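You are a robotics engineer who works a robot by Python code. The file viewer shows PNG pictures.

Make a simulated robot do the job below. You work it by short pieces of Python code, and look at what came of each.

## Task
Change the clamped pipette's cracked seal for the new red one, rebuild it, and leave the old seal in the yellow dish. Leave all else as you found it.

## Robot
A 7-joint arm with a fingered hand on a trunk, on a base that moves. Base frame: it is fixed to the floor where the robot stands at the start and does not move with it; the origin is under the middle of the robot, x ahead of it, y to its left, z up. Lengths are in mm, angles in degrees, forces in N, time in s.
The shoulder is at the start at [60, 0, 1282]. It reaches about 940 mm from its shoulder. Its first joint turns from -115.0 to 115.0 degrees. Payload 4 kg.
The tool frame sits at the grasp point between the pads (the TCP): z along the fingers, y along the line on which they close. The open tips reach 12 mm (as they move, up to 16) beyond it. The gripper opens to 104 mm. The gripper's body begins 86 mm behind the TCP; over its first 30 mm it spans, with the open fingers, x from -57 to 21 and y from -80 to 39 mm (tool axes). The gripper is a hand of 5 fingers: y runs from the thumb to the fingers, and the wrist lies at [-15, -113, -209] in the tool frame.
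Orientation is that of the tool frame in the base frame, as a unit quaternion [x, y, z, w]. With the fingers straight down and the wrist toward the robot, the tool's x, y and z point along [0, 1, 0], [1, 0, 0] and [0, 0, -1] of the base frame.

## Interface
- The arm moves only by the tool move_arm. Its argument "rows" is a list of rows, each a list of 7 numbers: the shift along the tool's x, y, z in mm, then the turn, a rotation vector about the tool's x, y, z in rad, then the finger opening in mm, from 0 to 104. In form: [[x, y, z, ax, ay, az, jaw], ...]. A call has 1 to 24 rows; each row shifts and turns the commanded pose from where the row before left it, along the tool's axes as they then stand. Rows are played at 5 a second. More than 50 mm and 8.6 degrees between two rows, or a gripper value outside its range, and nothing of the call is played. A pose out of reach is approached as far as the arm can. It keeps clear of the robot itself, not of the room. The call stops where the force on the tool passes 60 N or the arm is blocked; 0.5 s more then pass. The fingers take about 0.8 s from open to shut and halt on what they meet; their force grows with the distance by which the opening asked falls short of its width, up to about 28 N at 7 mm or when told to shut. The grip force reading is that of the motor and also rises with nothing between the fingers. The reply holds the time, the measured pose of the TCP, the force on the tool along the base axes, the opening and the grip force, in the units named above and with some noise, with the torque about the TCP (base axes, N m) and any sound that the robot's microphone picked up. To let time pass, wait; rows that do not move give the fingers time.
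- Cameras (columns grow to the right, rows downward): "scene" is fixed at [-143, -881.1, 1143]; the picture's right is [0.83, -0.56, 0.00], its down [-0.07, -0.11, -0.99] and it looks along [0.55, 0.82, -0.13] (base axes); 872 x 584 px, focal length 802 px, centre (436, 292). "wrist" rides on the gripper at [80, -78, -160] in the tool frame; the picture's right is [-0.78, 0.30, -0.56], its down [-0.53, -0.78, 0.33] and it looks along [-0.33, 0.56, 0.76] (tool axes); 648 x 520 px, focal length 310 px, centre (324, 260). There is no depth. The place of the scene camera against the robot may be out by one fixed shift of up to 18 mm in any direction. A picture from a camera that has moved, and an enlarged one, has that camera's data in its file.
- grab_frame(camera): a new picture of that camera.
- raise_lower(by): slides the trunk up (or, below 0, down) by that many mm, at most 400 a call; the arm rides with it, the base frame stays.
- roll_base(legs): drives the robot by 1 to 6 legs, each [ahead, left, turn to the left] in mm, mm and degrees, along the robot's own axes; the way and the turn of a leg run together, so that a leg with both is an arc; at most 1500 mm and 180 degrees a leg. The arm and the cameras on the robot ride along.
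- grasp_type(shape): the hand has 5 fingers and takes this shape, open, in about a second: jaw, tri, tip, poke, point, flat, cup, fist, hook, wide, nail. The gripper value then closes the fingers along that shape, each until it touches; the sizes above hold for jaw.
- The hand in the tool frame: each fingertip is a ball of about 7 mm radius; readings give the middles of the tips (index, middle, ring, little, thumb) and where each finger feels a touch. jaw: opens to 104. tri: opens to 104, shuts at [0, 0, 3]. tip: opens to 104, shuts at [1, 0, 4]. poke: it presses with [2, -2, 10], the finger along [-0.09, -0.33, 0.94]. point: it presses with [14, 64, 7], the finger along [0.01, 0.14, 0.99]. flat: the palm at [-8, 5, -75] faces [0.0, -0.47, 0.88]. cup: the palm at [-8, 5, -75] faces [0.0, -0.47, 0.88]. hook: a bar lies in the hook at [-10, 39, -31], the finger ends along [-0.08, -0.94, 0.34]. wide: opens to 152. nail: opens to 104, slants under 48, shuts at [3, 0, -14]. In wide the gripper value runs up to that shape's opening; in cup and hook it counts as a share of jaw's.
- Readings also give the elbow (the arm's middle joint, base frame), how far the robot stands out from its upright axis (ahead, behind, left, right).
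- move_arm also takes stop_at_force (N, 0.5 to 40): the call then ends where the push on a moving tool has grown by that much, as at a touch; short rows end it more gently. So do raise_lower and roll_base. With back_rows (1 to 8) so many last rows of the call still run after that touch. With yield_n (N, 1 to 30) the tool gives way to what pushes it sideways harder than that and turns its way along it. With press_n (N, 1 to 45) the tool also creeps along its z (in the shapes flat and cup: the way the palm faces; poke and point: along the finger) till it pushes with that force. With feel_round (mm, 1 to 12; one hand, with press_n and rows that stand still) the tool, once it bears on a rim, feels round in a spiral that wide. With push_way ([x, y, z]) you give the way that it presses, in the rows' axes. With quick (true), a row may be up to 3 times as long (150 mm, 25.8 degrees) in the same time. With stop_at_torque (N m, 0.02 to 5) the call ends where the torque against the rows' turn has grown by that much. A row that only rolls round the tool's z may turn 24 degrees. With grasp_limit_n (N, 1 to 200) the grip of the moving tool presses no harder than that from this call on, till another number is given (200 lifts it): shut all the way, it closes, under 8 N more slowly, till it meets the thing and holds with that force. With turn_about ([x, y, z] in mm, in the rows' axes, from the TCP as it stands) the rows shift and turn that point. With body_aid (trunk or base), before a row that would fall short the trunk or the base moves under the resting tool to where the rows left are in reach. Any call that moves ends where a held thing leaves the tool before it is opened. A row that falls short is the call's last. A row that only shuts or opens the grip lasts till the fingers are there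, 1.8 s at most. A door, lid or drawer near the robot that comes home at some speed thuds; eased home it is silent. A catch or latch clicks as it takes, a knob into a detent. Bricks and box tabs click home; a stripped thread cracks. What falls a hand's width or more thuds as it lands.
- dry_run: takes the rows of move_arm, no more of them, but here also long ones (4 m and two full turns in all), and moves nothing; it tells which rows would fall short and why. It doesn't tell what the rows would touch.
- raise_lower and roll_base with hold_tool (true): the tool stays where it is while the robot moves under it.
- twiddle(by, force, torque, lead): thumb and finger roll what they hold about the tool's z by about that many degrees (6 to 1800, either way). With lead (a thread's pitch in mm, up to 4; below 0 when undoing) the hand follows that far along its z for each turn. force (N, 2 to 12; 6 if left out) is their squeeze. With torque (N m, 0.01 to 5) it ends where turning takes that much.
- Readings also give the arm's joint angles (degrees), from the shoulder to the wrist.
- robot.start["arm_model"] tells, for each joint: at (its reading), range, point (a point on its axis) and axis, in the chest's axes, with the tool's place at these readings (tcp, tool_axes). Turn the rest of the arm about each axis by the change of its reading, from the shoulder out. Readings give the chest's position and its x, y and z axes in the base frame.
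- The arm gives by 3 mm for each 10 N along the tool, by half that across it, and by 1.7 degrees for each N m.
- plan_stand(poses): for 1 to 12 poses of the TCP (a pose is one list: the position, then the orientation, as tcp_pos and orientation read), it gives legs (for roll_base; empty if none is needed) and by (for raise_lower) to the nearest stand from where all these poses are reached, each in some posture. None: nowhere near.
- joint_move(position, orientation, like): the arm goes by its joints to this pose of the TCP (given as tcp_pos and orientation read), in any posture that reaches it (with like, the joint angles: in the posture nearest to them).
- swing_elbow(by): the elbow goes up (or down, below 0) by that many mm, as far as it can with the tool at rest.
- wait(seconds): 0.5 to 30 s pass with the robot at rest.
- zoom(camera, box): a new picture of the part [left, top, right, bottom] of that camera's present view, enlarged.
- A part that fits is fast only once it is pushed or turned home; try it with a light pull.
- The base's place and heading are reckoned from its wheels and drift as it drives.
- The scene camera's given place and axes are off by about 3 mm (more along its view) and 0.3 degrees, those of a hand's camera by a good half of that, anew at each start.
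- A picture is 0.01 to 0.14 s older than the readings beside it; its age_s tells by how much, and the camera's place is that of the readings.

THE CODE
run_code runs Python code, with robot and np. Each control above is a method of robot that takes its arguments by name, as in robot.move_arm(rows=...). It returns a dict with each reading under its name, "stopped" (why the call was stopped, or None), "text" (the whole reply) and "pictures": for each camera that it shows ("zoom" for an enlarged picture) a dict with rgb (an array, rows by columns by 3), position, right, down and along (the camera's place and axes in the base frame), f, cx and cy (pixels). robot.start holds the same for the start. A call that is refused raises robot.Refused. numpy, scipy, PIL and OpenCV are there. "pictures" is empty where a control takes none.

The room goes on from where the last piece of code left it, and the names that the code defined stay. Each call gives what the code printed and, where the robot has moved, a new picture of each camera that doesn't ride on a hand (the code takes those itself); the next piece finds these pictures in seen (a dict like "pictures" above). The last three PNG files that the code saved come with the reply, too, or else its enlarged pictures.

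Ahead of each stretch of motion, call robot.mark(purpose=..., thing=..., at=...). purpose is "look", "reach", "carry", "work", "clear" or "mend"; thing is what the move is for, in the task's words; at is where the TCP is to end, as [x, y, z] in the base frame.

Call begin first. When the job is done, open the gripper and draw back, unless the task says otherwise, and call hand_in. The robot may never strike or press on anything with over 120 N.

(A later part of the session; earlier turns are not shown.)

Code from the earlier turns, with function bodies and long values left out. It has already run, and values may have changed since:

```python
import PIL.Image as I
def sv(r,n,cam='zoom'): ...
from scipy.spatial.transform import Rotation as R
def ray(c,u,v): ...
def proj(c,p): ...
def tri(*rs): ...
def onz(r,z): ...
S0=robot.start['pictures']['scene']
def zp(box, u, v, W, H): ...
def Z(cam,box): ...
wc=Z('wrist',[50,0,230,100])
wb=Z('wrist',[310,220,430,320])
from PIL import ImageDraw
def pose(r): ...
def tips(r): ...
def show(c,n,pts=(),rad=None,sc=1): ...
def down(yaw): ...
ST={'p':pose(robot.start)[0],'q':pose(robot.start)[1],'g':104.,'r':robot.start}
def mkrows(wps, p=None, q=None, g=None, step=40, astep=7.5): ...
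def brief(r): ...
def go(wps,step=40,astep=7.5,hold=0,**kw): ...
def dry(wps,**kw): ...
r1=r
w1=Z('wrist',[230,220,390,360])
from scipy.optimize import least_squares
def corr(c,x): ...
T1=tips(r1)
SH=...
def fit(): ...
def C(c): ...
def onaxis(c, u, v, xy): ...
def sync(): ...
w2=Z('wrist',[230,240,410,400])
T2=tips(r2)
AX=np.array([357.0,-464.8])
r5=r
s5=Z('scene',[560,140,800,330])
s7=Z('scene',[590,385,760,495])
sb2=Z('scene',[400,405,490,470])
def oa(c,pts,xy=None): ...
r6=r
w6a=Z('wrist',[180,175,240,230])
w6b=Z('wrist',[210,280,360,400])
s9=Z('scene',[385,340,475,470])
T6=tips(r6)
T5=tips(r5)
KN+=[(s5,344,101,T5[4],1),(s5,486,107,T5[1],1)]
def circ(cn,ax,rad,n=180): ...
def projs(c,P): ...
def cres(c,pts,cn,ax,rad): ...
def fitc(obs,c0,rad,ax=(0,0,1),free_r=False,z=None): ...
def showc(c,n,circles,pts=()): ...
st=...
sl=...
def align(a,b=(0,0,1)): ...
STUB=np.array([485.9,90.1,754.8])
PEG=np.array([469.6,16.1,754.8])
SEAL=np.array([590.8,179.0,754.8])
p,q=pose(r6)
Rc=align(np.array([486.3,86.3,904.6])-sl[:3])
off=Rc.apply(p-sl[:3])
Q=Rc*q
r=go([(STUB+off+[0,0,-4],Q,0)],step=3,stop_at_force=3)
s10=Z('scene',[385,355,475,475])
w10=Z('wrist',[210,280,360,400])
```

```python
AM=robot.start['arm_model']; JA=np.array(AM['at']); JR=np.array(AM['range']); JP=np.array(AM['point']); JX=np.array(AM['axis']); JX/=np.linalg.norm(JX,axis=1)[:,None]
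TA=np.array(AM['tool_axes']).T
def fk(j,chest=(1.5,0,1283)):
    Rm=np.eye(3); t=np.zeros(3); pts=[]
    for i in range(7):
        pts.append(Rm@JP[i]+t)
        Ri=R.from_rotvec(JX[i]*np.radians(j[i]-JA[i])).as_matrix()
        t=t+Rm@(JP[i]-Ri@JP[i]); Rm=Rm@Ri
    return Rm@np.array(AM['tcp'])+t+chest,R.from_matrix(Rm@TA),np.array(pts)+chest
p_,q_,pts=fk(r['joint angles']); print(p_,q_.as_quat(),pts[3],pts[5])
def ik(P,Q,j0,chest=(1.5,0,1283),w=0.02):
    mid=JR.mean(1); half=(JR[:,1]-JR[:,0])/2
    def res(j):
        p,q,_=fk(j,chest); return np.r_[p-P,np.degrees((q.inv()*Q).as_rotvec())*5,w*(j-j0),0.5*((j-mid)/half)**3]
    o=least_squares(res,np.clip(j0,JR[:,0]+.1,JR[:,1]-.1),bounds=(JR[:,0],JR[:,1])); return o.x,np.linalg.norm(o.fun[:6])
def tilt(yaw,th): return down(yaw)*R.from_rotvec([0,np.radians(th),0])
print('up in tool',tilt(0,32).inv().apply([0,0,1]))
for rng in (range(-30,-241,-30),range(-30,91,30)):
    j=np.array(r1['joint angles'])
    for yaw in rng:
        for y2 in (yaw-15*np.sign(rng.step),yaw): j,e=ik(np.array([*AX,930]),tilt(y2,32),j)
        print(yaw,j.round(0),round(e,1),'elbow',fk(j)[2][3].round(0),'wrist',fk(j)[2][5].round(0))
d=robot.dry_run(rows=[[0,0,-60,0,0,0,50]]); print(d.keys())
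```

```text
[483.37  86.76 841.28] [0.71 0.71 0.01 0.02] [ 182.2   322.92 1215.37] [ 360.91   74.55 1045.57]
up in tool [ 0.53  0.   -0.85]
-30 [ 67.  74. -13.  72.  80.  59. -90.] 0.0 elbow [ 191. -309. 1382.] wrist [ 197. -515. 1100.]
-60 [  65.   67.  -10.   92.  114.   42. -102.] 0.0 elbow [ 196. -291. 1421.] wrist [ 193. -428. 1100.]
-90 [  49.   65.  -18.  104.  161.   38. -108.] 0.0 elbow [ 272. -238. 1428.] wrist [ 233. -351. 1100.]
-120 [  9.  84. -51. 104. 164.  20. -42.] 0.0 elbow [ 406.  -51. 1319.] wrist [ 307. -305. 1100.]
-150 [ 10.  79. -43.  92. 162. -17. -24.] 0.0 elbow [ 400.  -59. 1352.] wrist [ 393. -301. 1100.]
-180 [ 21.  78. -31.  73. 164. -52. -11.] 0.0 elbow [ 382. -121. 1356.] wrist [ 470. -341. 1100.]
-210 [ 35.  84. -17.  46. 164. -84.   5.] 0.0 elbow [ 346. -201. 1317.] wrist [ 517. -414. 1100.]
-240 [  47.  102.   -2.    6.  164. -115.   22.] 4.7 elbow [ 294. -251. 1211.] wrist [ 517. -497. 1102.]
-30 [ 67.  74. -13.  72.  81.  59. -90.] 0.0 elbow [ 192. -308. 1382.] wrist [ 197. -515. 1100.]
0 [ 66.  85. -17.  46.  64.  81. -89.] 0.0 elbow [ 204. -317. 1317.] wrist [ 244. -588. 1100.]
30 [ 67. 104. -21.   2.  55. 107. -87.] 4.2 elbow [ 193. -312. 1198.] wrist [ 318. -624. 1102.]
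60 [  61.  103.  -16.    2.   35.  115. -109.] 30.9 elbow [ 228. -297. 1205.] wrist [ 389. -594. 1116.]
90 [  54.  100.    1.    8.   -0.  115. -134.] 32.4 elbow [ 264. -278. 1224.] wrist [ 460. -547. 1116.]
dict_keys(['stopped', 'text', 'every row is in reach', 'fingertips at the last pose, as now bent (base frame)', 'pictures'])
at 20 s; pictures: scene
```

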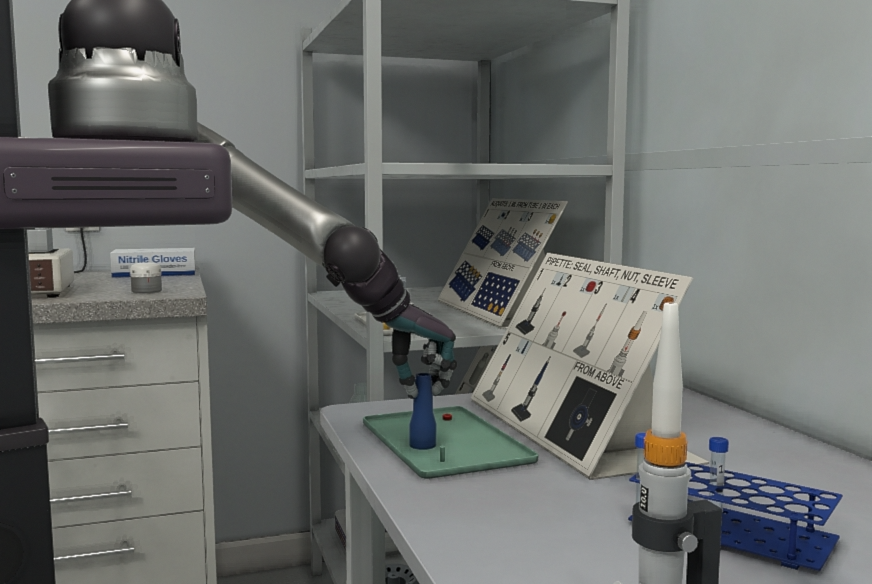

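```python
TH=32
NUT=np.array([*AX,930.5])
j=np.array([49,65,-18,104,-19,-38,72.])
res={}
for rng in (range(-90,-241,-30),range(-90,31,30)):
    j=np.array([55,60,0,104,-19,-38,72.])
    for yaw in rng:
        for y2 in (yaw-15*np.sign(rng.step),yaw): j,e=ik(NUT,tilt(y2,TH),j)
        res[yaw]=j
        print(yaw,j.round(0),round(e,1),'elbow',fk(j)[2][3].round(0),'wrist',fk(j)[2][5].round(0))
Y0=-180
Qp=tilt(Y0,TH); Pp=NUT-Qp.apply([0,0,120])+[0,0,0]
jp,e=ik(Pp,Qp,res[-180]); print('pre',Pp,jp,e)
ja,e=ik(np.array([484,88,960.]),down(0),np.array(r6['joint angles'])); print(ja)
for t in np.linspace(0,1,11):
    p_,q_,pts=fk(ja+(jp-ja)*t); print(round(t,1),p_.round(0),'z',q_.apply([0,0,1]),'cam',(p_+q_.apply([80,-78,-160])).round(0),'elb',pts[3].round(0))
print('card top',[onz(ray(C(S0),u,v),1000) for u,v in [(547,253),(692,277)]])
```

```text
-90 [ 53.  64. -13. 104. -18. -37.  66.] 0.0 elbow [ 251. -251. 1435.] wrist [ 233. -351. 1100.]
-120 [ 30.  68. -25. 104.  31. -24.  66.] 0.0 elbow [ 344. -159. 1416.] wrist [ 307. -305. 1100.]
-150 [ -1.  92. -61.  92.  48.  22. 104.] 0.0 elbow [ 412.    5. 1269.] wrist [ 393. -301. 1100.]
-180 [  3. 100. -72.  73.  43.  59. 136.] 0.0 elbow [ 406.  -19. 1222.] wrist [ 470. -341. 1100.]
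-210 [ 19. 101. -74.  47.  43.  90. 162.] 0.0 elbow [ 386. -111. 1215.] wrist [ 517. -414. 1100.]
-240 [  28.  112. -109.   41.   85.  115.  172.] 46.0 elbow [ 348. -153. 1153.] wrist [ 486. -473. 1122.]
-90 [ 53.  64. -12. 104. -17. -37.  66.] 0.0 elbow [ 250. -252. 1435.] wrist [ 233. -351. 1100.]
-60 [ 62.  67. -14.  92. -64. -45.  80.] 0.0 elbow [ 212. -284. 1418.] wrist [ 193. -428. 1100.]
-30 [ 62.  75. -21.  73. -92. -64.  89.] 0.0 elbow [ 220. -298. 1373.] wrist [ 197. -515. 1100.]
0 [  63.   86.  -26.   46. -108.  -84.   90.] 0.0 elbow [ 223. -308. 1309.] wrist [ 244. -588. 1100.]
30 [  67.  104.  -31.    2. -114. -107.   93.] 4.2 elbow [ 194. -312. 1198.] wrist [ 318. -624. 1102.]
pre [ 357.   -401.21 1032.27] [ -9.05  89.57 -76.08  88.53  40.35  62.76 129.86] 0.002705952271202395
[ -51.58   61.03  -41.92  122.48  153.25   31.82 -114.25]
0.0 [484.  88. 960.] z [ 0.  0. -1.] cam [ 406.  168. 1120.] elb [ 252.  241. 1452.]
0.1 [506.  68. 960.] z [-0.01  0.17 -0.98] cam [ 451.  134. 1135.] elb [ 275.  232. 1437.]
0.2 [522.  41. 959.] z [-0.01  0.33 -0.95] cam [ 491.   89. 1145.] elb [ 297.  221. 1421.]
0.3 [531.   6. 957.] z [ 0.02  0.44 -0.9 ] cam [ 526.   35. 1150.] elb [ 318.  207. 1405.]
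0.4 [533. -37. 955.] z [ 0.07  0.51 -0.86] cam [ 552.  -28. 1149.] elb [ 337.  191. 1388.]
0.5 [528. -88. 952.] z [ 0.15  0.52 -0.84] cam [ 566.  -97. 1143.] elb [ 354.  172. 1372.]
0.6 [ 512. -147.  951.] z [ 0.23  0.44 -0.87] cam [ 564. -170. 1137.] elb [ 370.  152. 1355.]
0.7 [ 487. -211.  954.] z [ 0.28  0.29 -0.92] cam [ 546. -242. 1138.] elb [ 383.  130. 1338.]
0.8 [ 451. -278.  967.] z [ 0.27  0.05 -0.96] cam [ 514. -306. 1149.] elb [ 394.  106. 1320.]
0.9 [ 406. -343.  992.] z [ 0.17 -0.24 -0.96] cam [ 474. -355. 1174.] elb [ 402.   82. 1303.]
1.0 [ 357. -401. 1032.] z [-0.   -0.53 -0.85] cam [ 435. -384. 1210.] elb [ 408.   56. 1286.]
card top [array([ 972.46,  367.7 , 1000.  ]), array([ 854.97,  -91.19, 1000.  ])]
at 20 s; pictures: none, as the robot has not moved
```

```python
def ik3(P,Q,j0,j3=0,chest=(1.5,0,1283)):
    def res(j):
        p,q,_=fk(j,chest); return np.r_[p-P,np.degrees((q.inv()*Q).as_rotvec())*5,0.1*(j[2]-j3),0.002*(j-j0)]
    o=least_squares(res,np.clip(j0,JR[:,0]+.1,JR[:,1]-.1),bounds=(JR[:,0],JR[:,1])); return o.x,np.linalg.norm(o.fun[:6])
j=np.array([62,75,-10,73,-92,-64,89.])
for yaw in range(-15,-226,-15):
    j,e=ik3(NUT,tilt(yaw,TH),j,0); res[yaw]=j
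    print(yaw,j.round(0),round(e,1),'elbow',fk(j)[2][3].round(0))
for nm,P,Q in [('peg',PEG+[0,0,95],down(0)),('seal',SEAL+[0,0,10],down(0)),('nut',[535,10,767],tilt(-15,TH)),('nut',[400,-200,767],tilt(-80,TH)),('top',[*AX,1150],down(-30)),('top',[*AX,1150],down(-60)),('seal on',[*AX,940],down(-30)),('dish',[290,-660,790],down(-45))]:
    j,e=ik3(np.array(P,float),Q,np.array([20,60,0,100,0,-40,70.])); print(nm,j.round(0),round(e,1))
for Y0 in (-180,-150):
  Qp=tilt(Y0,TH); Pp=NUT-Qp.apply([0,0,120])
  jp,e=ik3(Pp,Qp,res[Y0]); print('pre',Pp,jp,e)
  for t in np.linspace(0,1,11):
    p_,q_,pts=fk(ja+(jp-ja)*t); print(round(t,1),p_.round(0),'z',q_.apply([0,0,1]),'cam',(p_+q_.apply([80,-78,-160])).round(0),'elb',pts[3].round(0))
```

```text
-15 [  75.   78.   -0.   60. -124.  -63.   95.] 0.0 elbow [ 153. -328. 1359.]
-30 [  75.   73.    0.   73. -112.  -51.   92.] 0.0 elbow [ 146. -322. 1387.]
-45 [ 75.  69.   0.  83. -94. -42.  85.] 0.0 elbow [ 147. -314. 1409.]
-60 [ 73.  66.   0.  92. -69. -36.  74.] 0.0 elbow [ 156. -305. 1425.]
-75 [ 69.  64.  -0.  99. -41. -34.  61.] 0.0 elbow [ 173. -294. 1435.]
-90 [ 64.  63.  -0. 104. -12. -34.  50.] 0.0 elbow [ 199. -280. 1441.]
-105 [ 58.  63.  -0. 105.  15. -36.  42.] 0.0 elbow [ 229. -262. 1442.]
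-120 [ 51.  63.  -0. 104.  43. -37.  34.] 0.0 elbow [ 257. -243. 1441.]
-135 [ 46.  64.   0.  99.  69. -39.  25.] 0.0 elbow [ 281. -225. 1435.]
-150 [ 42.  66.   0.  92.  94. -45.  16.] 0.0 elbow [ 298. -214. 1425.]
-165 [ 40.  69.   0.  83. 113. -53.  10.] 0.0 elbow [ 311. -210. 1410.]
-180 [ 40.  73.   0.  73. 127. -63.   8.] 0.0 elbow [ 318. -213. 1388.]
-195 [ 41.  77.   0.  60. 138. -75.   9.] 0.0 elbow [ 321. -221. 1360.]
-210 [ 42.  83.   0.  46. 147. -87.  11.] 0.0 elbow [ 319. -233. 1324.]
-225 [  45.   91.    0.   29.  155. -100.   16.] 0.0 elbow [ 310. -245. 1277.]
peg [ -0.  69.  -0. 116.  -0. -42.   0.] 0.0
seal [-21.  86.  -0.  78.  35. -23. -15.] 0.0
nut [ 14.  89.  -0.  92. -33. -49.  45.] 0.0
nut [ 29.  93.  -0. 108.  12. -67.  52.] 0.0
top [  66.   33.   -0.   96. -132.  -28.  106.] 0.0
top [ 59.  30.   0. 101.  -3.  12.   3.] 0.0
seal on [ 66.  60.  -0.  93. -79. -21.  49.] 0.0
dish [  77.   98.   -0.   33. -129.  -24.  105.] 0.0
pre [ 357.   -401.21 1032.27] [ 34.32  55.11   0.    88.5  131.58 -66.92   8.88] 2.789356522577289e-05
0.0 [484.  88. 960.] z [ 0.  0. -1.] cam [ 406.  168. 1120.] elb [ 252.  241. 1452.]
0.1 [490.  45. 944.] z [-0.06  0.07 -1.  ] cam [ 451.  135. 1114.] elb [ 285.  209. 1456.]
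0.2 [494.   2. 933.] z [-0.08  0.13 -0.99] cam [ 492.   90. 1107.] elb [ 312.  172. 1459.]
0.3 [495. -44. 927.] z [-0.05  0.18 -0.98] cam [ 525.   36. 1103.] elb [ 333.  132. 1462.]
0.4 [494. -92. 926.] z [ 0.01  0.18 -0.98] cam [ 547.  -26. 1102.] elb [ 347.   90. 1465.]
0.5 [ 489. -142.  929.] z [ 0.08  0.15 -0.99] cam [ 557.  -92. 1105.] elb [ 356.   46. 1468.]
0.6 [ 478. -195.  938.] z [ 0.15  0.06 -0.99] cam [ 555. -160. 1114.] elb [ 357.    2. 1471.]
0.7 [ 460. -249.  953.] z [ 0.18 -0.06 -0.98] cam [ 540. -227. 1129.] elb [ 352.  -42. 1474.]
0.8 [ 434. -303.  973.] z [ 0.18 -0.22 -0.96] cam [ 514. -288. 1151.] elb [ 340.  -84. 1477.]
0.9 [ 400. -355. 1000.] z [ 0.12 -0.38 -0.92] cam [ 478. -341. 1178.] elb [ 322. -124. 1480.]
1.0 [ 357. -401. 1032.] z [-0.   -0.53 -0.85] cam [ 435. -384. 1210.] elb [ 299. -160. 1483.]
pre [ 325.2  -409.73 1032.27] [ 39.51  46.41   0.   110.88  97.28 -45.81  14.65] 2.703927500026738e-05
0.0 [484.  88. 960.] z [ 0.  0. -1.] cam [ 406.  168. 1120.] elb [ 252.  241. 1452.]
0.1 [473.  44. 944.] z [-0.09  0.08 -0.99] cam [ 437.  130. 1116.] elb [ 285.  205. 1460.]
0.2 [462.   1. 935.] z [-0.13  0.16 -0.98] cam [ 463.   84. 1111.] elb [ 310.  165. 1468.]
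0.3 [451. -42. 929.] z [-0.13  0.22 -0.97] cam [ 483.   32. 1107.] elb [ 329.  122. 1475.]
0.4 [441. -87. 929.] z [-0.08  0.24 -0.97] cam [ 495.  -24. 1106.] elb [ 339.   77. 1483.]
0.5 [ 430. -134.  932.] z [-0.01  0.23 -0.97] cam [ 499.  -84. 1108.] elb [ 343.   31. 1490.]
0.6 [ 418. -184.  941.] z [ 0.07  0.17 -0.98] cam [ 493. -145. 1116.] elb [ 338.  -13. 1497.]
0.7 [ 402. -238.  954.] z [ 0.15  0.07 -0.99] cam [ 479. -205. 1130.] elb [ 327.  -56. 1504.]
0.8 [ 383. -295.  973.] z [ 0.22 -0.08 -0.97] cam [ 456. -262. 1151.] elb [ 309.  -95. 1511.]
0.9 [ 358. -353.  999.] z [ 0.26 -0.26 -0.93] cam [ 424. -313. 1178.] elb [ 286. -130. 1518.]
1.0 [ 325. -410. 1032.] z [ 0.26 -0.46 -0.85] cam [ 384. -356. 1210.] elb [ 258. -160. 1525.]
at 20 s; pictures: none, as the robot has not moved
```

```python
robot.mark(purpose='clear',thing='blue sleeve',at=[484,88,960])
p,q=ST['p'],ST['q']
r=go([(p,q,46)])
r=go([(p+[0,0,40],q,56,20),([484,88,960],down(0),56)],step=40)
Y0=-180; Qp=tilt(Y0,TH); Pp=NUT-Qp.apply([0,0,150]); jp,e=ik3(Pp,Qp,res[Y0]); ja=np.array(r['joint angles'])
path=[fk(ja+(jp-ja)*t) for t in np.linspace(0,1,21)]
for p_,q_,pts in path[::2]: print(p_.round(0),pts[3].round(0))
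s11=Z('scene',[385,355,475,475]); show(C(s11),'c.png')
assert min(p_[2] for p_,_,_ in path)>905 and max(p_[0] for p_,_,_ in path)<600
robot.mark(purpose='reach',thing='orange nut',at=[float(x) for x in NUT])
r=robot.joint_move(position=Pp.tolist(),orientation=Qp.as_quat().tolist(),like=jp.tolist()); brief(r); ST['r']=r; ST['p'],ST['q']=Pp,Qp
print(r['text'])
r12=r
W12=robot.grab_frame(camera='wrist')['pictures']['wrist']; show(W12,'a.png',[[*AX,1045],[*AX,939.5]],sc=1.5)
```

```text
t 21.9 p [483.6  87.3 840.6] yaw -0.1 z [0.041, -0.013, -0.999] F [-0.7, -0.3, 0.3] T [-0.01, 0.0, 0.04] w 46.8 gf 0.1 stop None
   J [-69.5, 101.1, -51.9, 112.5, 164.1, 45.0, -83.3] {'mean force': [-0.24, -0.15, 0.26], "joints allow a turn about the tool's z of": [320.0, 0.0]}
t 23.4 p [482.7  86.5 961.2] yaw -0.2 z [0.001, 0.001, -1.0] F [-0.7, -0.2, -0.3] T [-0.03, 0.01, 0.01] w 54.1 gf 0.1 stop None
   J [-68.3, 82.0, -62.4, 122.9, 140.6, 47.5, -79.6] {"joints allow a turn about the tool's z of": [330.0, -130.0]}
[483.  85. 961.] [ 190.  323. 1331.]
[493.  27. 939.] [ 243.  293. 1350.]
[495. -26. 922.] [ 289.  254. 1369.]
[493. -76. 911.] [ 325.  207. 1387.]
[ 487. -123.  907.] [ 352.  155. 1405.]
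[ 478. -168.  911.] [ 368.   99. 1423.]
[ 466. -213.  923.] [ 372.   43. 1440.]
[ 449. -259.  944.] [ 366.  -12. 1457.]
[ 426. -304.  973.] [ 349.  -62. 1473.]
[ 396. -347. 1012.] [ 323. -108. 1489.]
[ 357. -385. 1058.] [ 290. -146. 1504.]
t 28.2 p [ 357.7 -385.3 1058.2] yaw 180.0 z [-0.001, -0.529, -0.849] F [-0.2, 0.0, 0.3] T [0.0, -0.02, 0.0] w 54.1 gf 0.1 stop None
   J [33.2, 50.6, 0.8, 91.5, 132.6, -69.1, 8.7] {}
time_s: 28.2
tcp_pos: [357.7, -385.3, 1058.2]
orientation: [0.68, -0.68, 0.194, 0.195]
force: [-0.2, 0.0, 0.3]
ft_torque: [0.0, -0.02, 0.0]
grip_width: 54.1
grasp_force: 0.1
shape: tri
fingertips: [[8.6, 35.4, 3.8], [-7.4, 35.1, 4.2], [-25.3, -7.3, -55.2], [-35.8, -8.2, -61.7], [0.4, -34.5, 3.7]]
joint angles: [33.2, 50.6, 0.8, 91.5, 132.6, -69.1, 8.7]
elbow: [284.3, -150.2, 1506.1]
trunk travel left (down, up): [-862.0, 128.0]
robot x, y, heading: [1.8, 0.9, -0.2]
stands out: [529.0, 276.0, 276.0, 406.0]
chest position: [1.5, -1.7, 1280.8]
chest axes: [[1.0, 0.0, -0.0014], [0.0, 1.0, 0.0004], [0.0014, -0.0004, 1.0]]
at 28 s; pictures: scene, c.png, a.png
```

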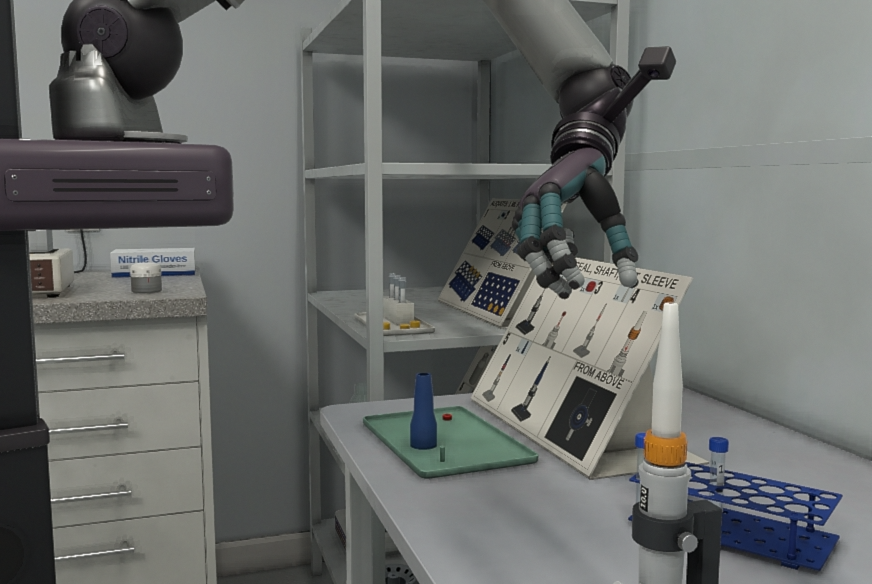

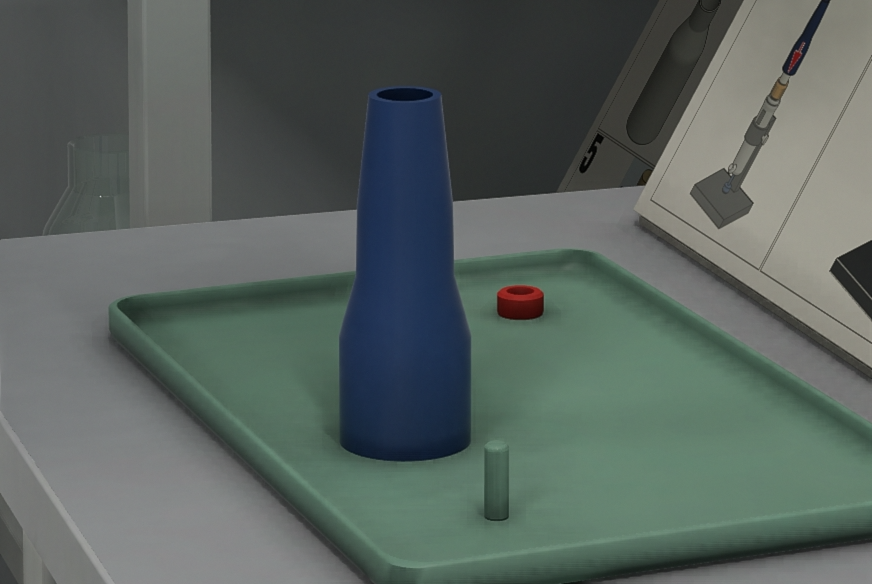

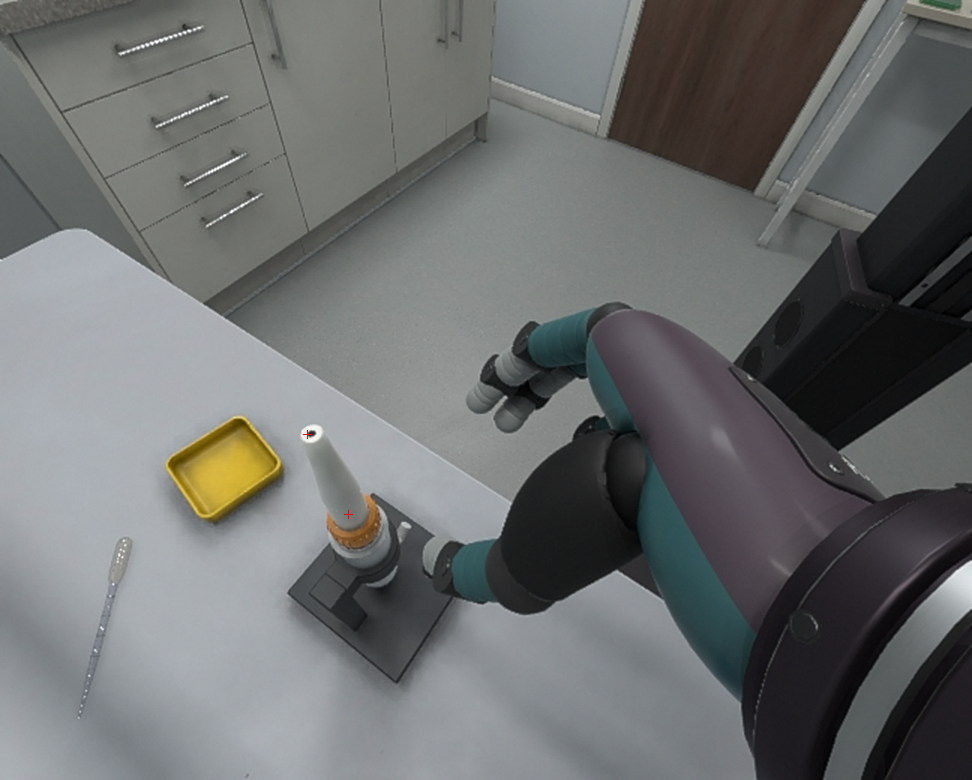

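```python
w12a=Z('wrist',[180,270,280,390]); w12b=Z('wrist',[100,265,200,355]); w12c=Z('wrist',[295,235,375,300])
show(w12a,'a.png',[[*AX,1045],[*AX,939.5]]); show(w12b,'b.png'); show(w12c,'c.png',tips(r12),7)
```

```text
at 28 s; pictures: a.png, b.png, c.png
```

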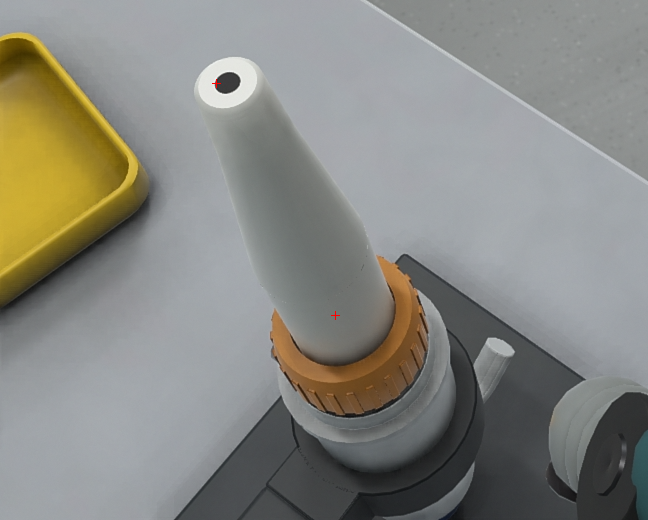

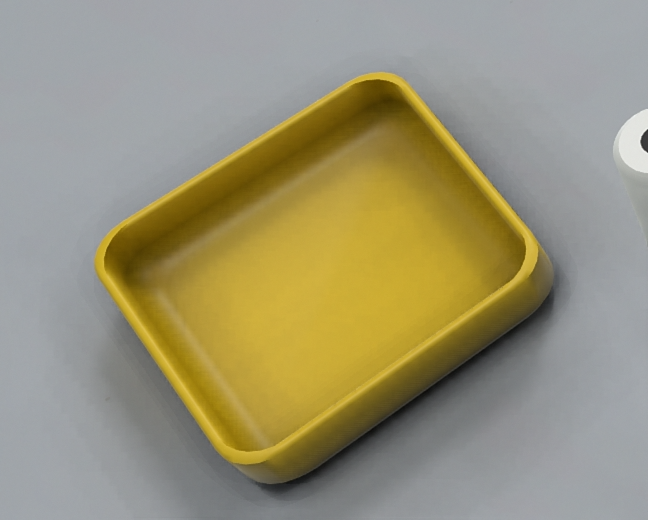

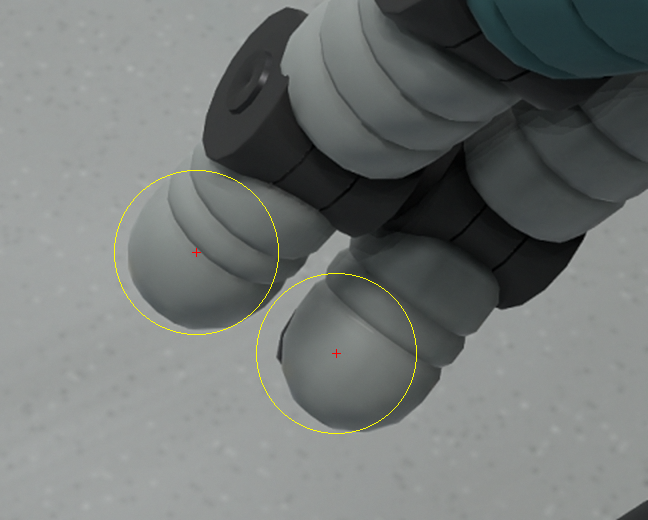

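```python
def corw(c,x):
    c=dict(c); B=np.c_[c['right'],c['down'],c['along']]; Q=R.from_rotvec(B@np.radians(x[3:6]))
    c['position']=np.array(c['position'])+B@x[:3]
    for k in ('right','down','along'): c[k]=Q.apply(c[k])
    return c
T12=tips(r12)
KW=[(w12c,205,252,T12[0],.7),(w12c,358,355,T12[1],.7),(w1,364,174,T1[0],.7),(w1,435,219,T1[1],.7),(w2,322,109,T2[0],.7)]
SH['tip'].append((w12a,227,82,0))
def fit():
    names=list(SH); P0=[tri(*[ray(c,u,v) for c,u,v,s in SH[n]])[0] for n in names]
    def res(x):
        e=list(x[:3]/10)+list(x[3:6]/0.25)+list(x[6:9]/1.5)+list(x[9:12]/0.17)
        for c,u,v,P,s in KN:
            cc=corr(c,x); e+=list((proj(cc,P)-[u,v])*np.linalg.norm(P-cc['position'])/cc['f']/s)
        for c,u,v,P,s in KW:
            cc=corw(c,x[6:12]); e+=list((proj(cc,P)-[u,v])*np.linalg.norm(P-cc['position'])/cc['f']/s)
        for i,n in enumerate(names):
            P=x[12+3*i:15+3*i]
            for c,u,v,s in SH[n]:
                cc=corr(c,x) if s else corw(c,x[6:12]); d=np.linalg.norm(P-cc['position'])
                e+=list((proj(cc,P)-[u,v])*d/cc['f']/(0.4 if s else 0.4+d*0.002))
        return np.array(e)
    o=least_squares(res,np.r_[np.zeros(12),np.concatenate(P0)])
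    print('scene',o.x[:6],'wrist',o.x[6:12],'cost',o.cost,len(o.fun))
    out={}
    for i,n in enumerate(names): out[n]=o.x[12+3*i:15+3*i]; print(n,out[n])
    return o.x[:6],o.x[6:12],out
SX,WX,PT=fit()
def Wc(c): return corw(c,WX)
nt=fitc([(C(s7),[(288,252),(492,272),(310,276),(390,296),(450,293)]),(Wc(w12a),[(272,325),(290,358),(340,384),(390,365),(412,320),(405,280)])],[356,-465,939],15.2,free_r=True)
for zz in (770,780): print([onz(ray(Wc(w12b),u,v),zz).round(0) for u,v in [(97,258),(385,73),(540,255),(240,462),(320,265)]])
print(tri(ray(Wc(w12b),240,462),ray(Wc(wb),279,228)),tri(ray(Wc(w12b),540,255),ray(Wc(wb),236,268)),tri(ray(Wc(w12b),97,258),ray(Wc(wb),441,337)))
```

```text
scene [ 0.13  2.69 -6.85  0.    0.08 -0.01] wrist [-0.25  0.23 -0.93  0.16 -0.17 -0.15] cost 10.17086170202648 94
tip [ 357.32 -464.18 1045.  ]
pegtop [469.97  18.21 774.9 ]
pegbase [469.91  17.85 754.1 ]
knob [ 346.75 -498.21  863.46]
label [ 339.81 -459.08  887.27]
sltop [ 357.6  -464.06 1017.88]
sealtop [590.75 180.66 762.36]
sl6 [486.1   87.04 904.4 ]
fit [ 356.51 -464.23  938.9    15.2 ] rms 0.51
[array([ 324., -725.,  770.]), array([ 248., -688.,  770.]), array([ 285., -615.,  770.]), array([ 360., -655.,  770.]), array([ 307., -669.,  770.])]
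[array([ 327., -718.,  780.]), array([ 252., -681.,  780.]), array([ 288., -610.,  780.]), array([ 362., -649.,  780.]), array([ 310., -662.,  780.])]
(array([ 355.36, -663.69,  732.26]), [12.18, 12.18]) (array([ 286.15, -611.8 ,  772.95]), [1.37, 1.37]) (array([ 324.19, -725.31,  768.46]), [1.09, 1.09])
at 28 s; pictures: none, as the robot has not moved
```

```python
AX=np.array([357.0,-464.2]); TIPC=np.array([0,0,3.5])
def nutpose(yaw,z,xy=None):
    Q=tilt(yaw,TH); return np.array([*(AX if xy is None else xy),z])-Q.apply(TIPC),Q
P,Q=nutpose(-180,930.5)
r=go([(P-Q.apply([0,0,40]),Q,56,37),(P,Q,50,14)],hold=2)
print('err',pose(r)[0]-P)
r13=r
s13=Z('scene',[560,280,800,500]); show(C(s13),'b.png',list(tips(r)),7)
w13=Z('wrist',[240,220,420,400]); showc(Wc(w13),'a.png',[([*AX,939],(0,0,1),15.2),([*AX,1045],(0,0,1),5)],tips(r))
```

```text
t 30.1 p [ 355.4 -460.5  934.5] yaw 179.9 z [-0.003, -0.53, -0.848] F [-0.2, 0.0, -0.3] T [-0.03, 0.02, 0.0] w 49.3 gf 0.1 stop None
   J [38.8, 71.5, -1.2, 74.1, 128.7, -62.9, 7.9] {'mean force': [0.5, -0.41, -0.42], "joints allow a turn about the tool's z of": [190.0, -360.0]}
err [-1.6   1.85  1.03]
at 30 s; pictures: scene, b.png, a.png
```

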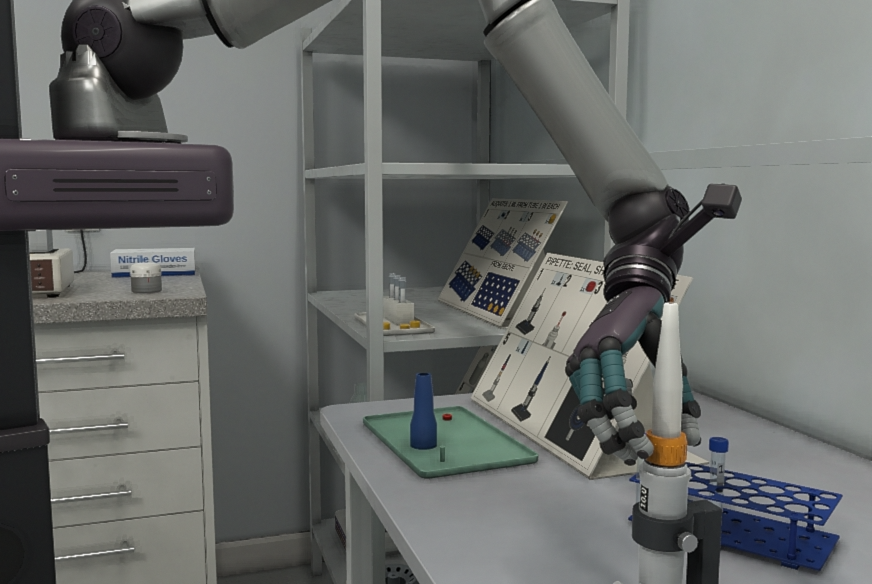

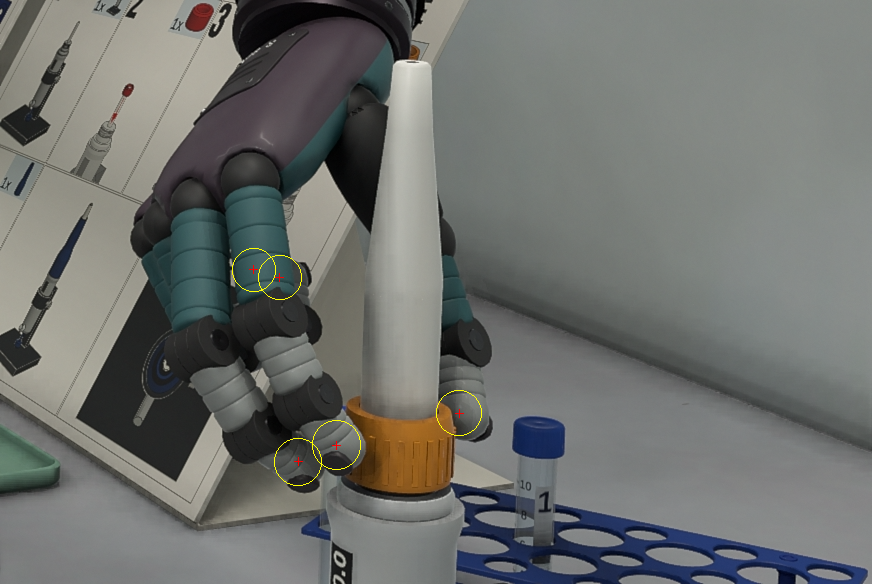

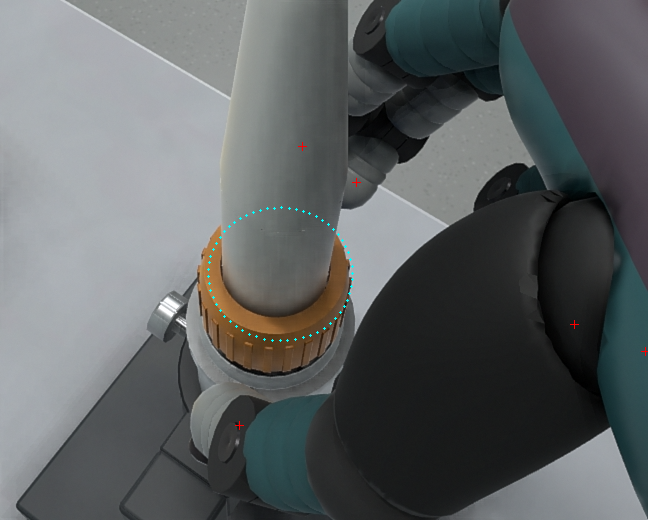

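```python
ST['p'],ST['q']=pose(r13)[0],Q
P1=P+[0,-0.6,0]
r=go([(P1,Q,42),(P1,Q,0)],hold=3,grasp_limit_n=26)
print('err',pose(r)[0]-P1, r['fingertips'])
r14=r
s14=Z('scene',[590,385,760,495]); show(C(s14),'b.png',list(tips(r)),7)
w14=Z('wrist',[240,220,420,400]); showc(Wc(w14),'a.png',[([*AX,939],(0,0,1),15.2),([*AX,1045],(0,0,1),5)],tips(r))
print(tips(r))
```

```text
t 32.5 p [ 358.8 -464.6  932.3] yaw 179.9 z [-0.004, -0.529, -0.849] F [-1.5, -1.9, -0.2] T [-0.01, 0.06, -0.01] w 24.1 gf 23.1 stop None
   J [39.0, 72.0, -1.1, 73.0, 128.7, -63.2, 7.4] {'mean force': [-1.17, -0.95, 0.44], 'touch': [[8.3, 14.0, 2.8], [-8.3, 17.9, 3.9], None, None, [0.2, -13.7, 1.6]], "joints allow a turn about the tool's z of": [190.0, -360.0]}
err [ 1.8  -1.65 -1.17] [[9.3, 18.0, 4.2], [-8.7, 20.9, 2.6], [-24.4, -7.4, -62.8], [-36.1, -8.6, -69.3], [-0.6, -18.9, 3.1]]
[[ 340.79 -474.69  933.73]
 [ 337.88 -458.57  925.58]
 [ 366.43 -410.69  972.67]
 [ 367.64 -397.32  971.99]
 [ 377.69 -465.75  929.27]]
at 32 s; pictures: scene, b.png, a.png
```

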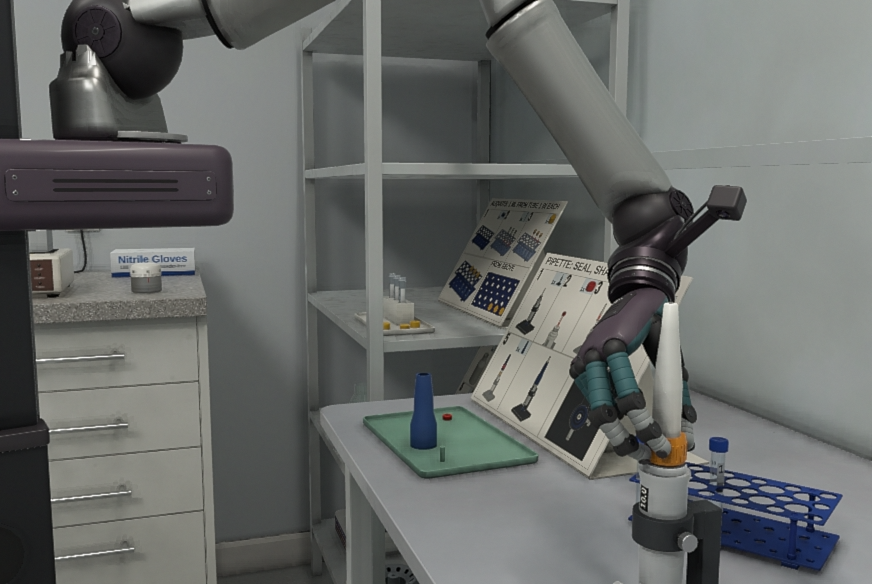

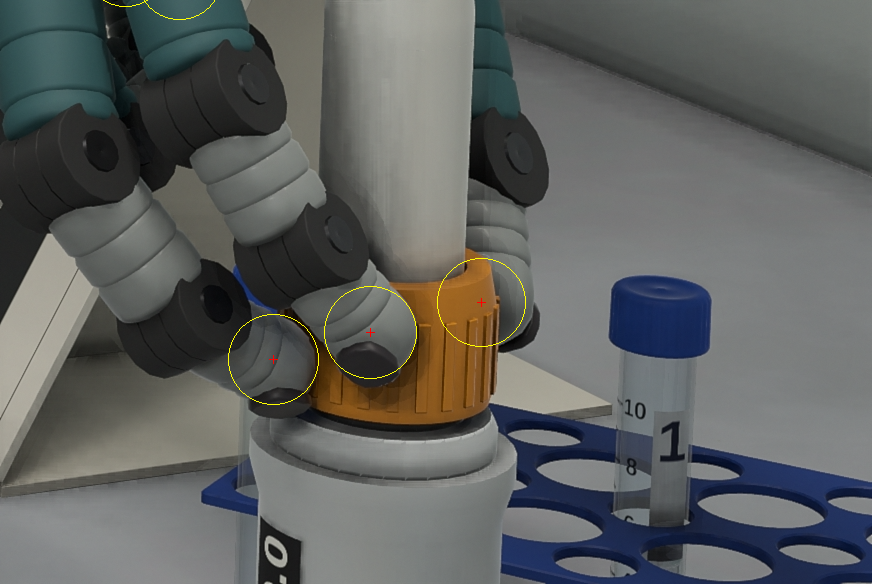

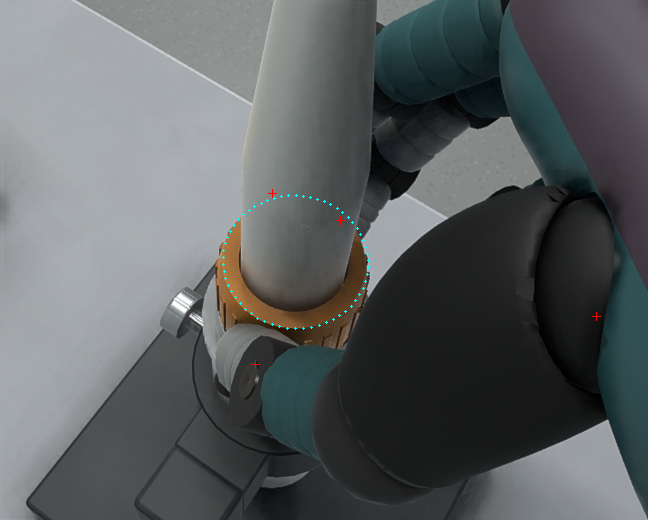

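```python
ST['p']=P1+np.array([1.6,-1.85,-1.03])
AX=np.array([357.2,-464.1])
def orbit(ang,dz,g,n=None,shift=(0,0),c=None):
    n=n or int(np.ceil(abs(ang)/8.3)); c=np.array([*(AX if c is None else c),0.]); p,q=ST['p'],ST['q']; w=[]
    for i in range(1,n+1):
        t=i/n; Rz=R.from_rotvec([0,0,np.radians(ang*t)])
        w.append((c+Rz.apply(p-c)+[shift[0]*t,shift[1]*t,dz*t],Rz*q,g))
    return w
robot.mark(purpose='work',thing='unscrew the orange nut',at=[357,-464,934])
r=go(orbit(45,0.3,0,n=8),astep=8.5,stop_at_torque=1.2)
print(r['fingertips'])
s15=Z('scene',[590,385,760,495]); show(C(s15),'b.png',list(tips(r)),7)
w15=Z('wrist',[240,220,420,400]); showc(Wc(w15),'a.png',[([*AX,939],(0,0,1),15.2)],tips(r))
```

```text
t 34.8 p [ 359.2 -464.1  932.4] yaw -134.9 z [0.373, -0.376, -0.848] F [-1.1, -1.4, -0.5] T [0.0, 0.03, 0.01] w 23.3 gf 26.5 stop None
   J [29.8, 66.1, -18.9, 99.6, 75.4, -25.9, 32.6] {'touch': [[7.2, 14.4, 3.0], [-9.1, 17.2, 4.1], None, None, [-0.8, -15.0, 2.4]], "joints allow a turn about the tool's z of": [190.0, -240.0]}
[[9.4, 17.0, 3.4], [-8.9, 20.5, 4.2], [-24.7, -3.8, -66.3], [-37.6, -5.4, -70.4], [-0.8, -18.9, 2.3]]
at 35 s; pictures: scene, b.png, a.png
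```

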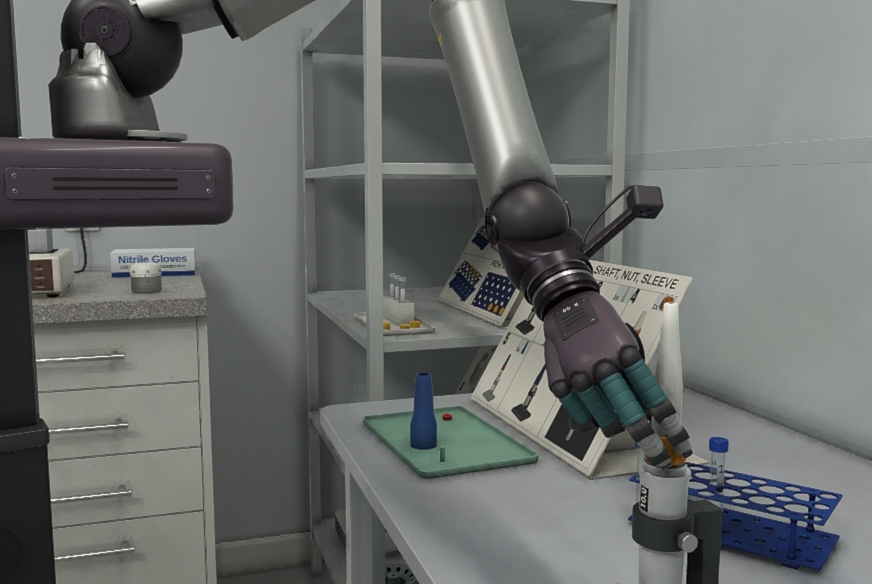

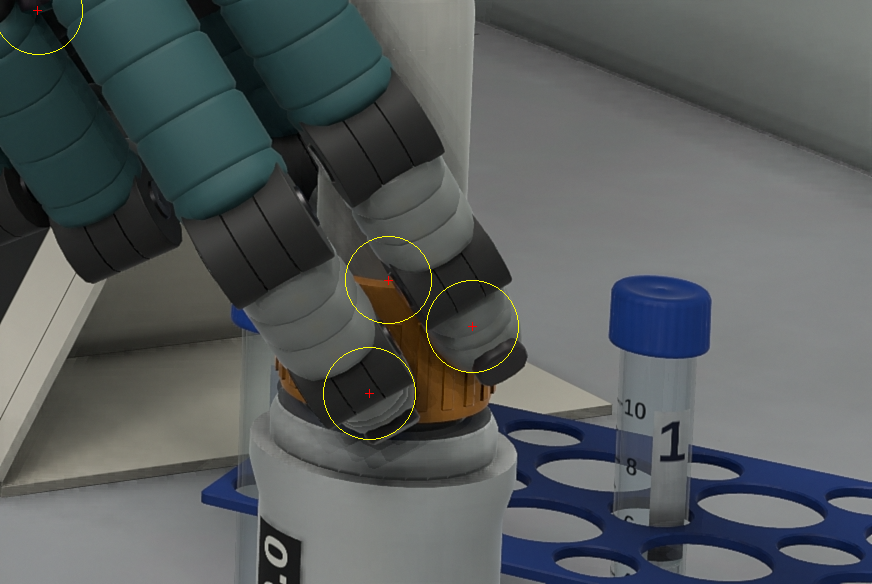

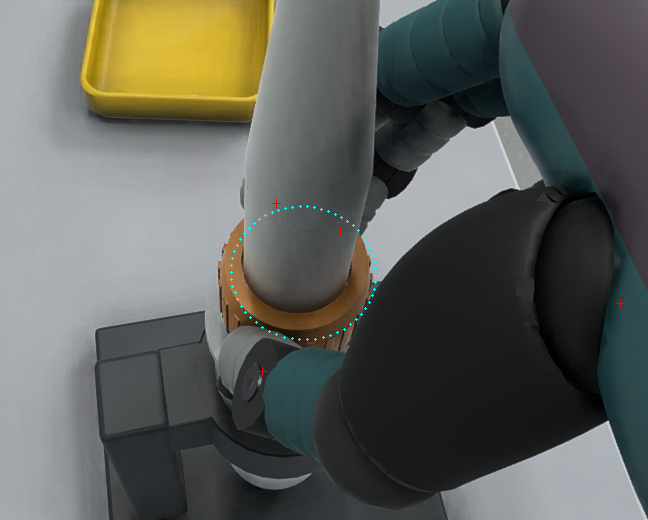

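```python
w=orbit(115,1.0,0,n=16)
rows,_,_,_=mkrows(w,astep=8.5); print(robot.dry_run(rows=rows)['text'])
r=go(w,astep=8.5,stop_at_torque=1.2,hold=2)
print(r['fingertips'])
s16=Z('scene',[590,385,760,495]); show(C(s16),'b.png',list(tips(r)),7)
w16=Z('wrist',[240,220,420,400]); showc(Wc(w16),'a.png',[([*AX,939],(0,0,1),15.2)],tips(r))
print(ST['p'])
```

```text
every row is in reach
fingertips at the last pose, as now bent (base frame): [[377.0, -458.0, 935.0], [375.0, -475.0, 925.0], [334.0, -514.0, 976.0], [329.0, -525.0, 973.0], [339.0, -456.0, 931.0]]
t 38.7 p [ 358.  -462.5  933.4] yaw -19.9 z [0.179, 0.499, -0.848] F [-0.2, 1.3, 0.8] T [-0.03, -0.04, -0.03] w 23.4 gf 18.4 stop None
   J [73.6, 74.6, -1.8, 66.3, -118.2, -59.0, 93.3] {'mean force': [0.28, 1.45, 0.37], 'touch': [[6.5, 13.1, 3.2], [-7.9, 15.6, 3.7], None, None, [0.2, -14.7, 1.8]], "joints allow a turn about the tool's z of": [70.0, -60.0]}
[[8.6, 17.0, 4.1], [-9.0, 19.7, 2.6], [-24.7, -3.8, -66.3], [-37.6, -5.4, -70.4], [-0.2, -19.1, 1.9]]
[ 356.12 -462.97  933.74]
at 39 s; pictures: scene, b.png, a.png
```

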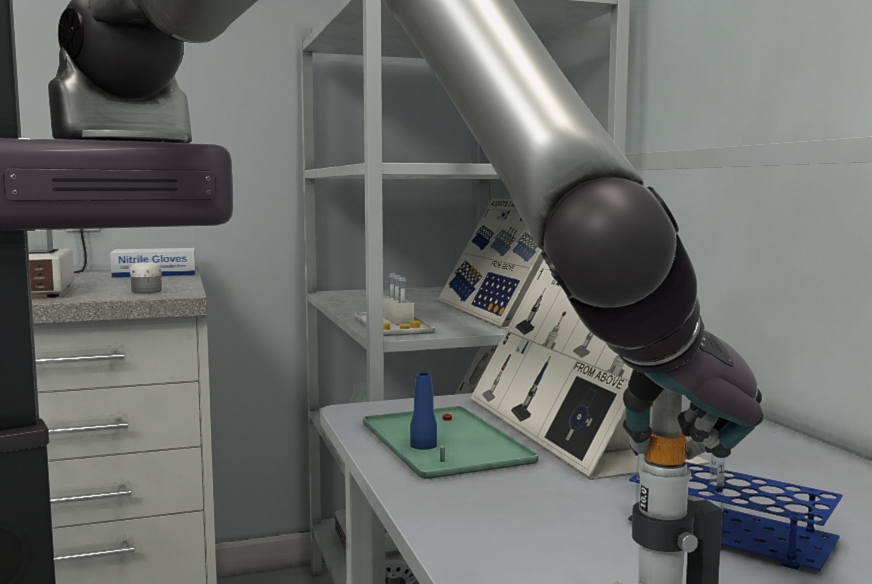

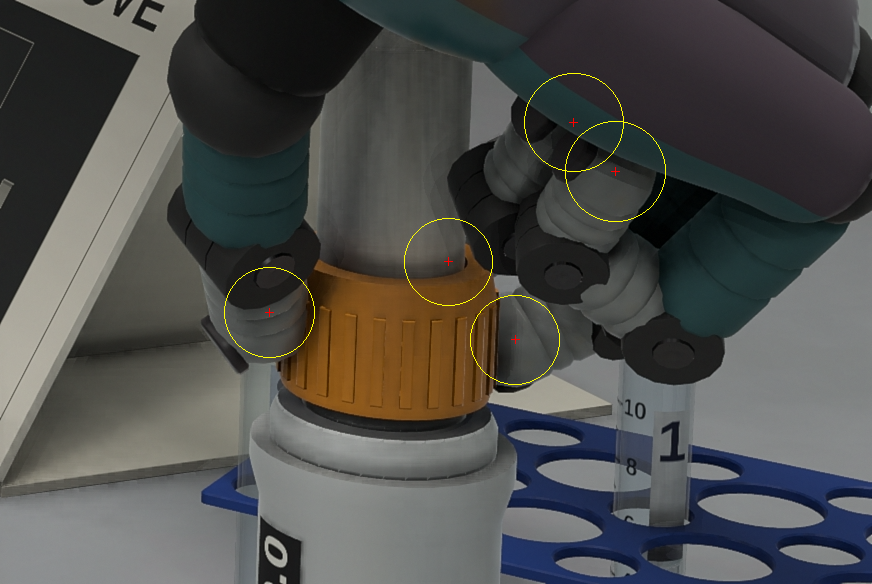

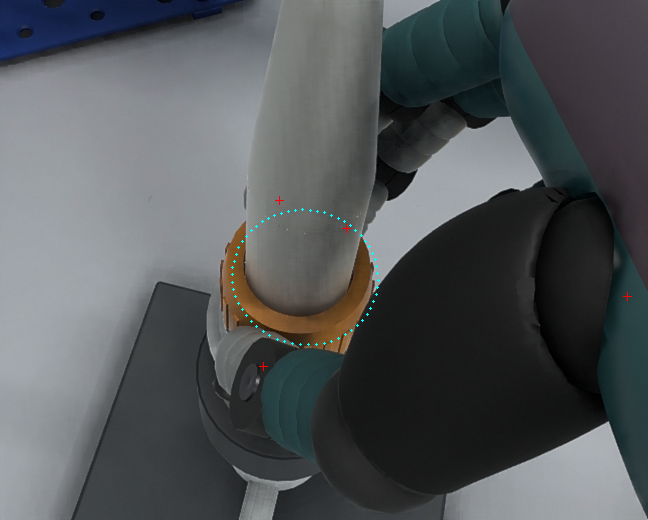

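```python
robot.mark(purpose='work',thing='unscrew the orange nut, second stroke',at=[357,-464,935])
w=[(ST['p'],ST['q'],48)]
r=go(w)
P,Q=nutpose(-20,931.0); ST0=(ST['p'].copy(),ST['q'])
d=P-ST['p']; print(d)
w=orbit(-165,d[2],48,n=20)
r=go(w,astep=8.5,hold=1)
print('err',pose(r)[0]-ST['p'])
r=go([(ST['p'],ST['q'],0)],hold=1)
print('err',pose(r)[0]-ST['p'],r['fingertips'])
assert sum(t is not None for t in r['touch'])==3
r=go(orbit(165,1.2,0,n=20),astep=8.5,stop_at_torque=1.2,hold=2)
print('err',pose(r)[0]-ST['p'],r['fingertips'])
s17=Z('scene',[590,385,760,495]); show(C(s17),'b.png',list(tips(r)),7)
w17=Z('wrist',[240,220,420,400]); showc(Wc(w17),'a.png',[([*AX,941],(0,0,1),15.2)],tips(r))
```

```text
t 40.4 p [ 357.2 -463.4  933. ] yaw -19.9 z [0.179, 0.499, -0.848] F [0.5, -0.1, 0.0] T [-0.01, 0.03, 0.0] w 47.8 gf 0.1 stop None
   J [73.7, 74.6, -1.8, 66.2, -118.2, -59.1, 93.3] {'mean force': [0.35, 0.35, 0.12], "joints allow a turn about the tool's z of": [70.0, -60.0]}
[ 0.44 -2.88  0.23]
t 45.0 p [ 359.9 -462.2  933.1] yaw 175.0 z [-0.049, -0.525, -0.85] F [0.5, 0.1, 0.7] T [0.01, -0.01, 0.01] w 47.8 gf 0.1 stop None
   J [39.3, 73.6, -0.5, 69.0, 132.3, -67.4, 7.7] {"joints allow a turn about the tool's z of": [190.0, -360.0]}
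err [ 1.37  2.71 -0.87]
t 47.0 p [ 360.  -464.7  933.7] yaw 175.0 z [-0.049, -0.525, -0.85] F [-1.6, -1.3, 0.4] T [0.03, 0.04, 0.01] w 23.7 gf 21.2 stop None
   J [39.3, 73.6, -0.5, 68.9, 132.2, -67.4, 7.6] {'mean force': [-0.84, -0.4, 0.07], 'touch': [[6.9, 16.4, 3.7], [-8.4, 16.8, 4.2], None, None, [-0.3, -14.1, 3.1]], "joints allow a turn about the tool's z of": [190.0, -360.0]}
err [ 1.47  0.21 -0.27] [[8.8, 20.3, 4.2], [-8.5, 20.8, 4.0], [-23.9, -6.9, -63.1], [-36.0, -8.5, -68.1], [0.4, -19.2, 3.1]]
t 51.6 p [ 355.9 -461.4  934.2] yaw -20.0 z [0.18, 0.494, -0.85] F [-2.2, 1.0, -2.0] T [-0.02, 0.01, -0.03] w 22.3 gf 25.5 stop None
   J [73.7, 74.2, -1.6, 66.8, -118.4, -58.7, 93.2] {'mean force': [-1.94, 1.6, -1.4], 'touch': [[6.8, 14.5, 3.4], [-8.4, 17.5, 3.2], None, None, [-0.9, -13.8, 1.5]], "joints allow a turn about the tool's z of": [70.0, -60.0]}
err [-0.22  1.57 -0.97] [[9.2, 15.8, 4.6], [-9.3, 21.8, 2.0], [-25.0, -4.3, -65.5], [-37.4, -5.9, -70.3], [0.4, -19.2, 3.1]]
at 52 s; pictures: scene, b.png, a.png
```

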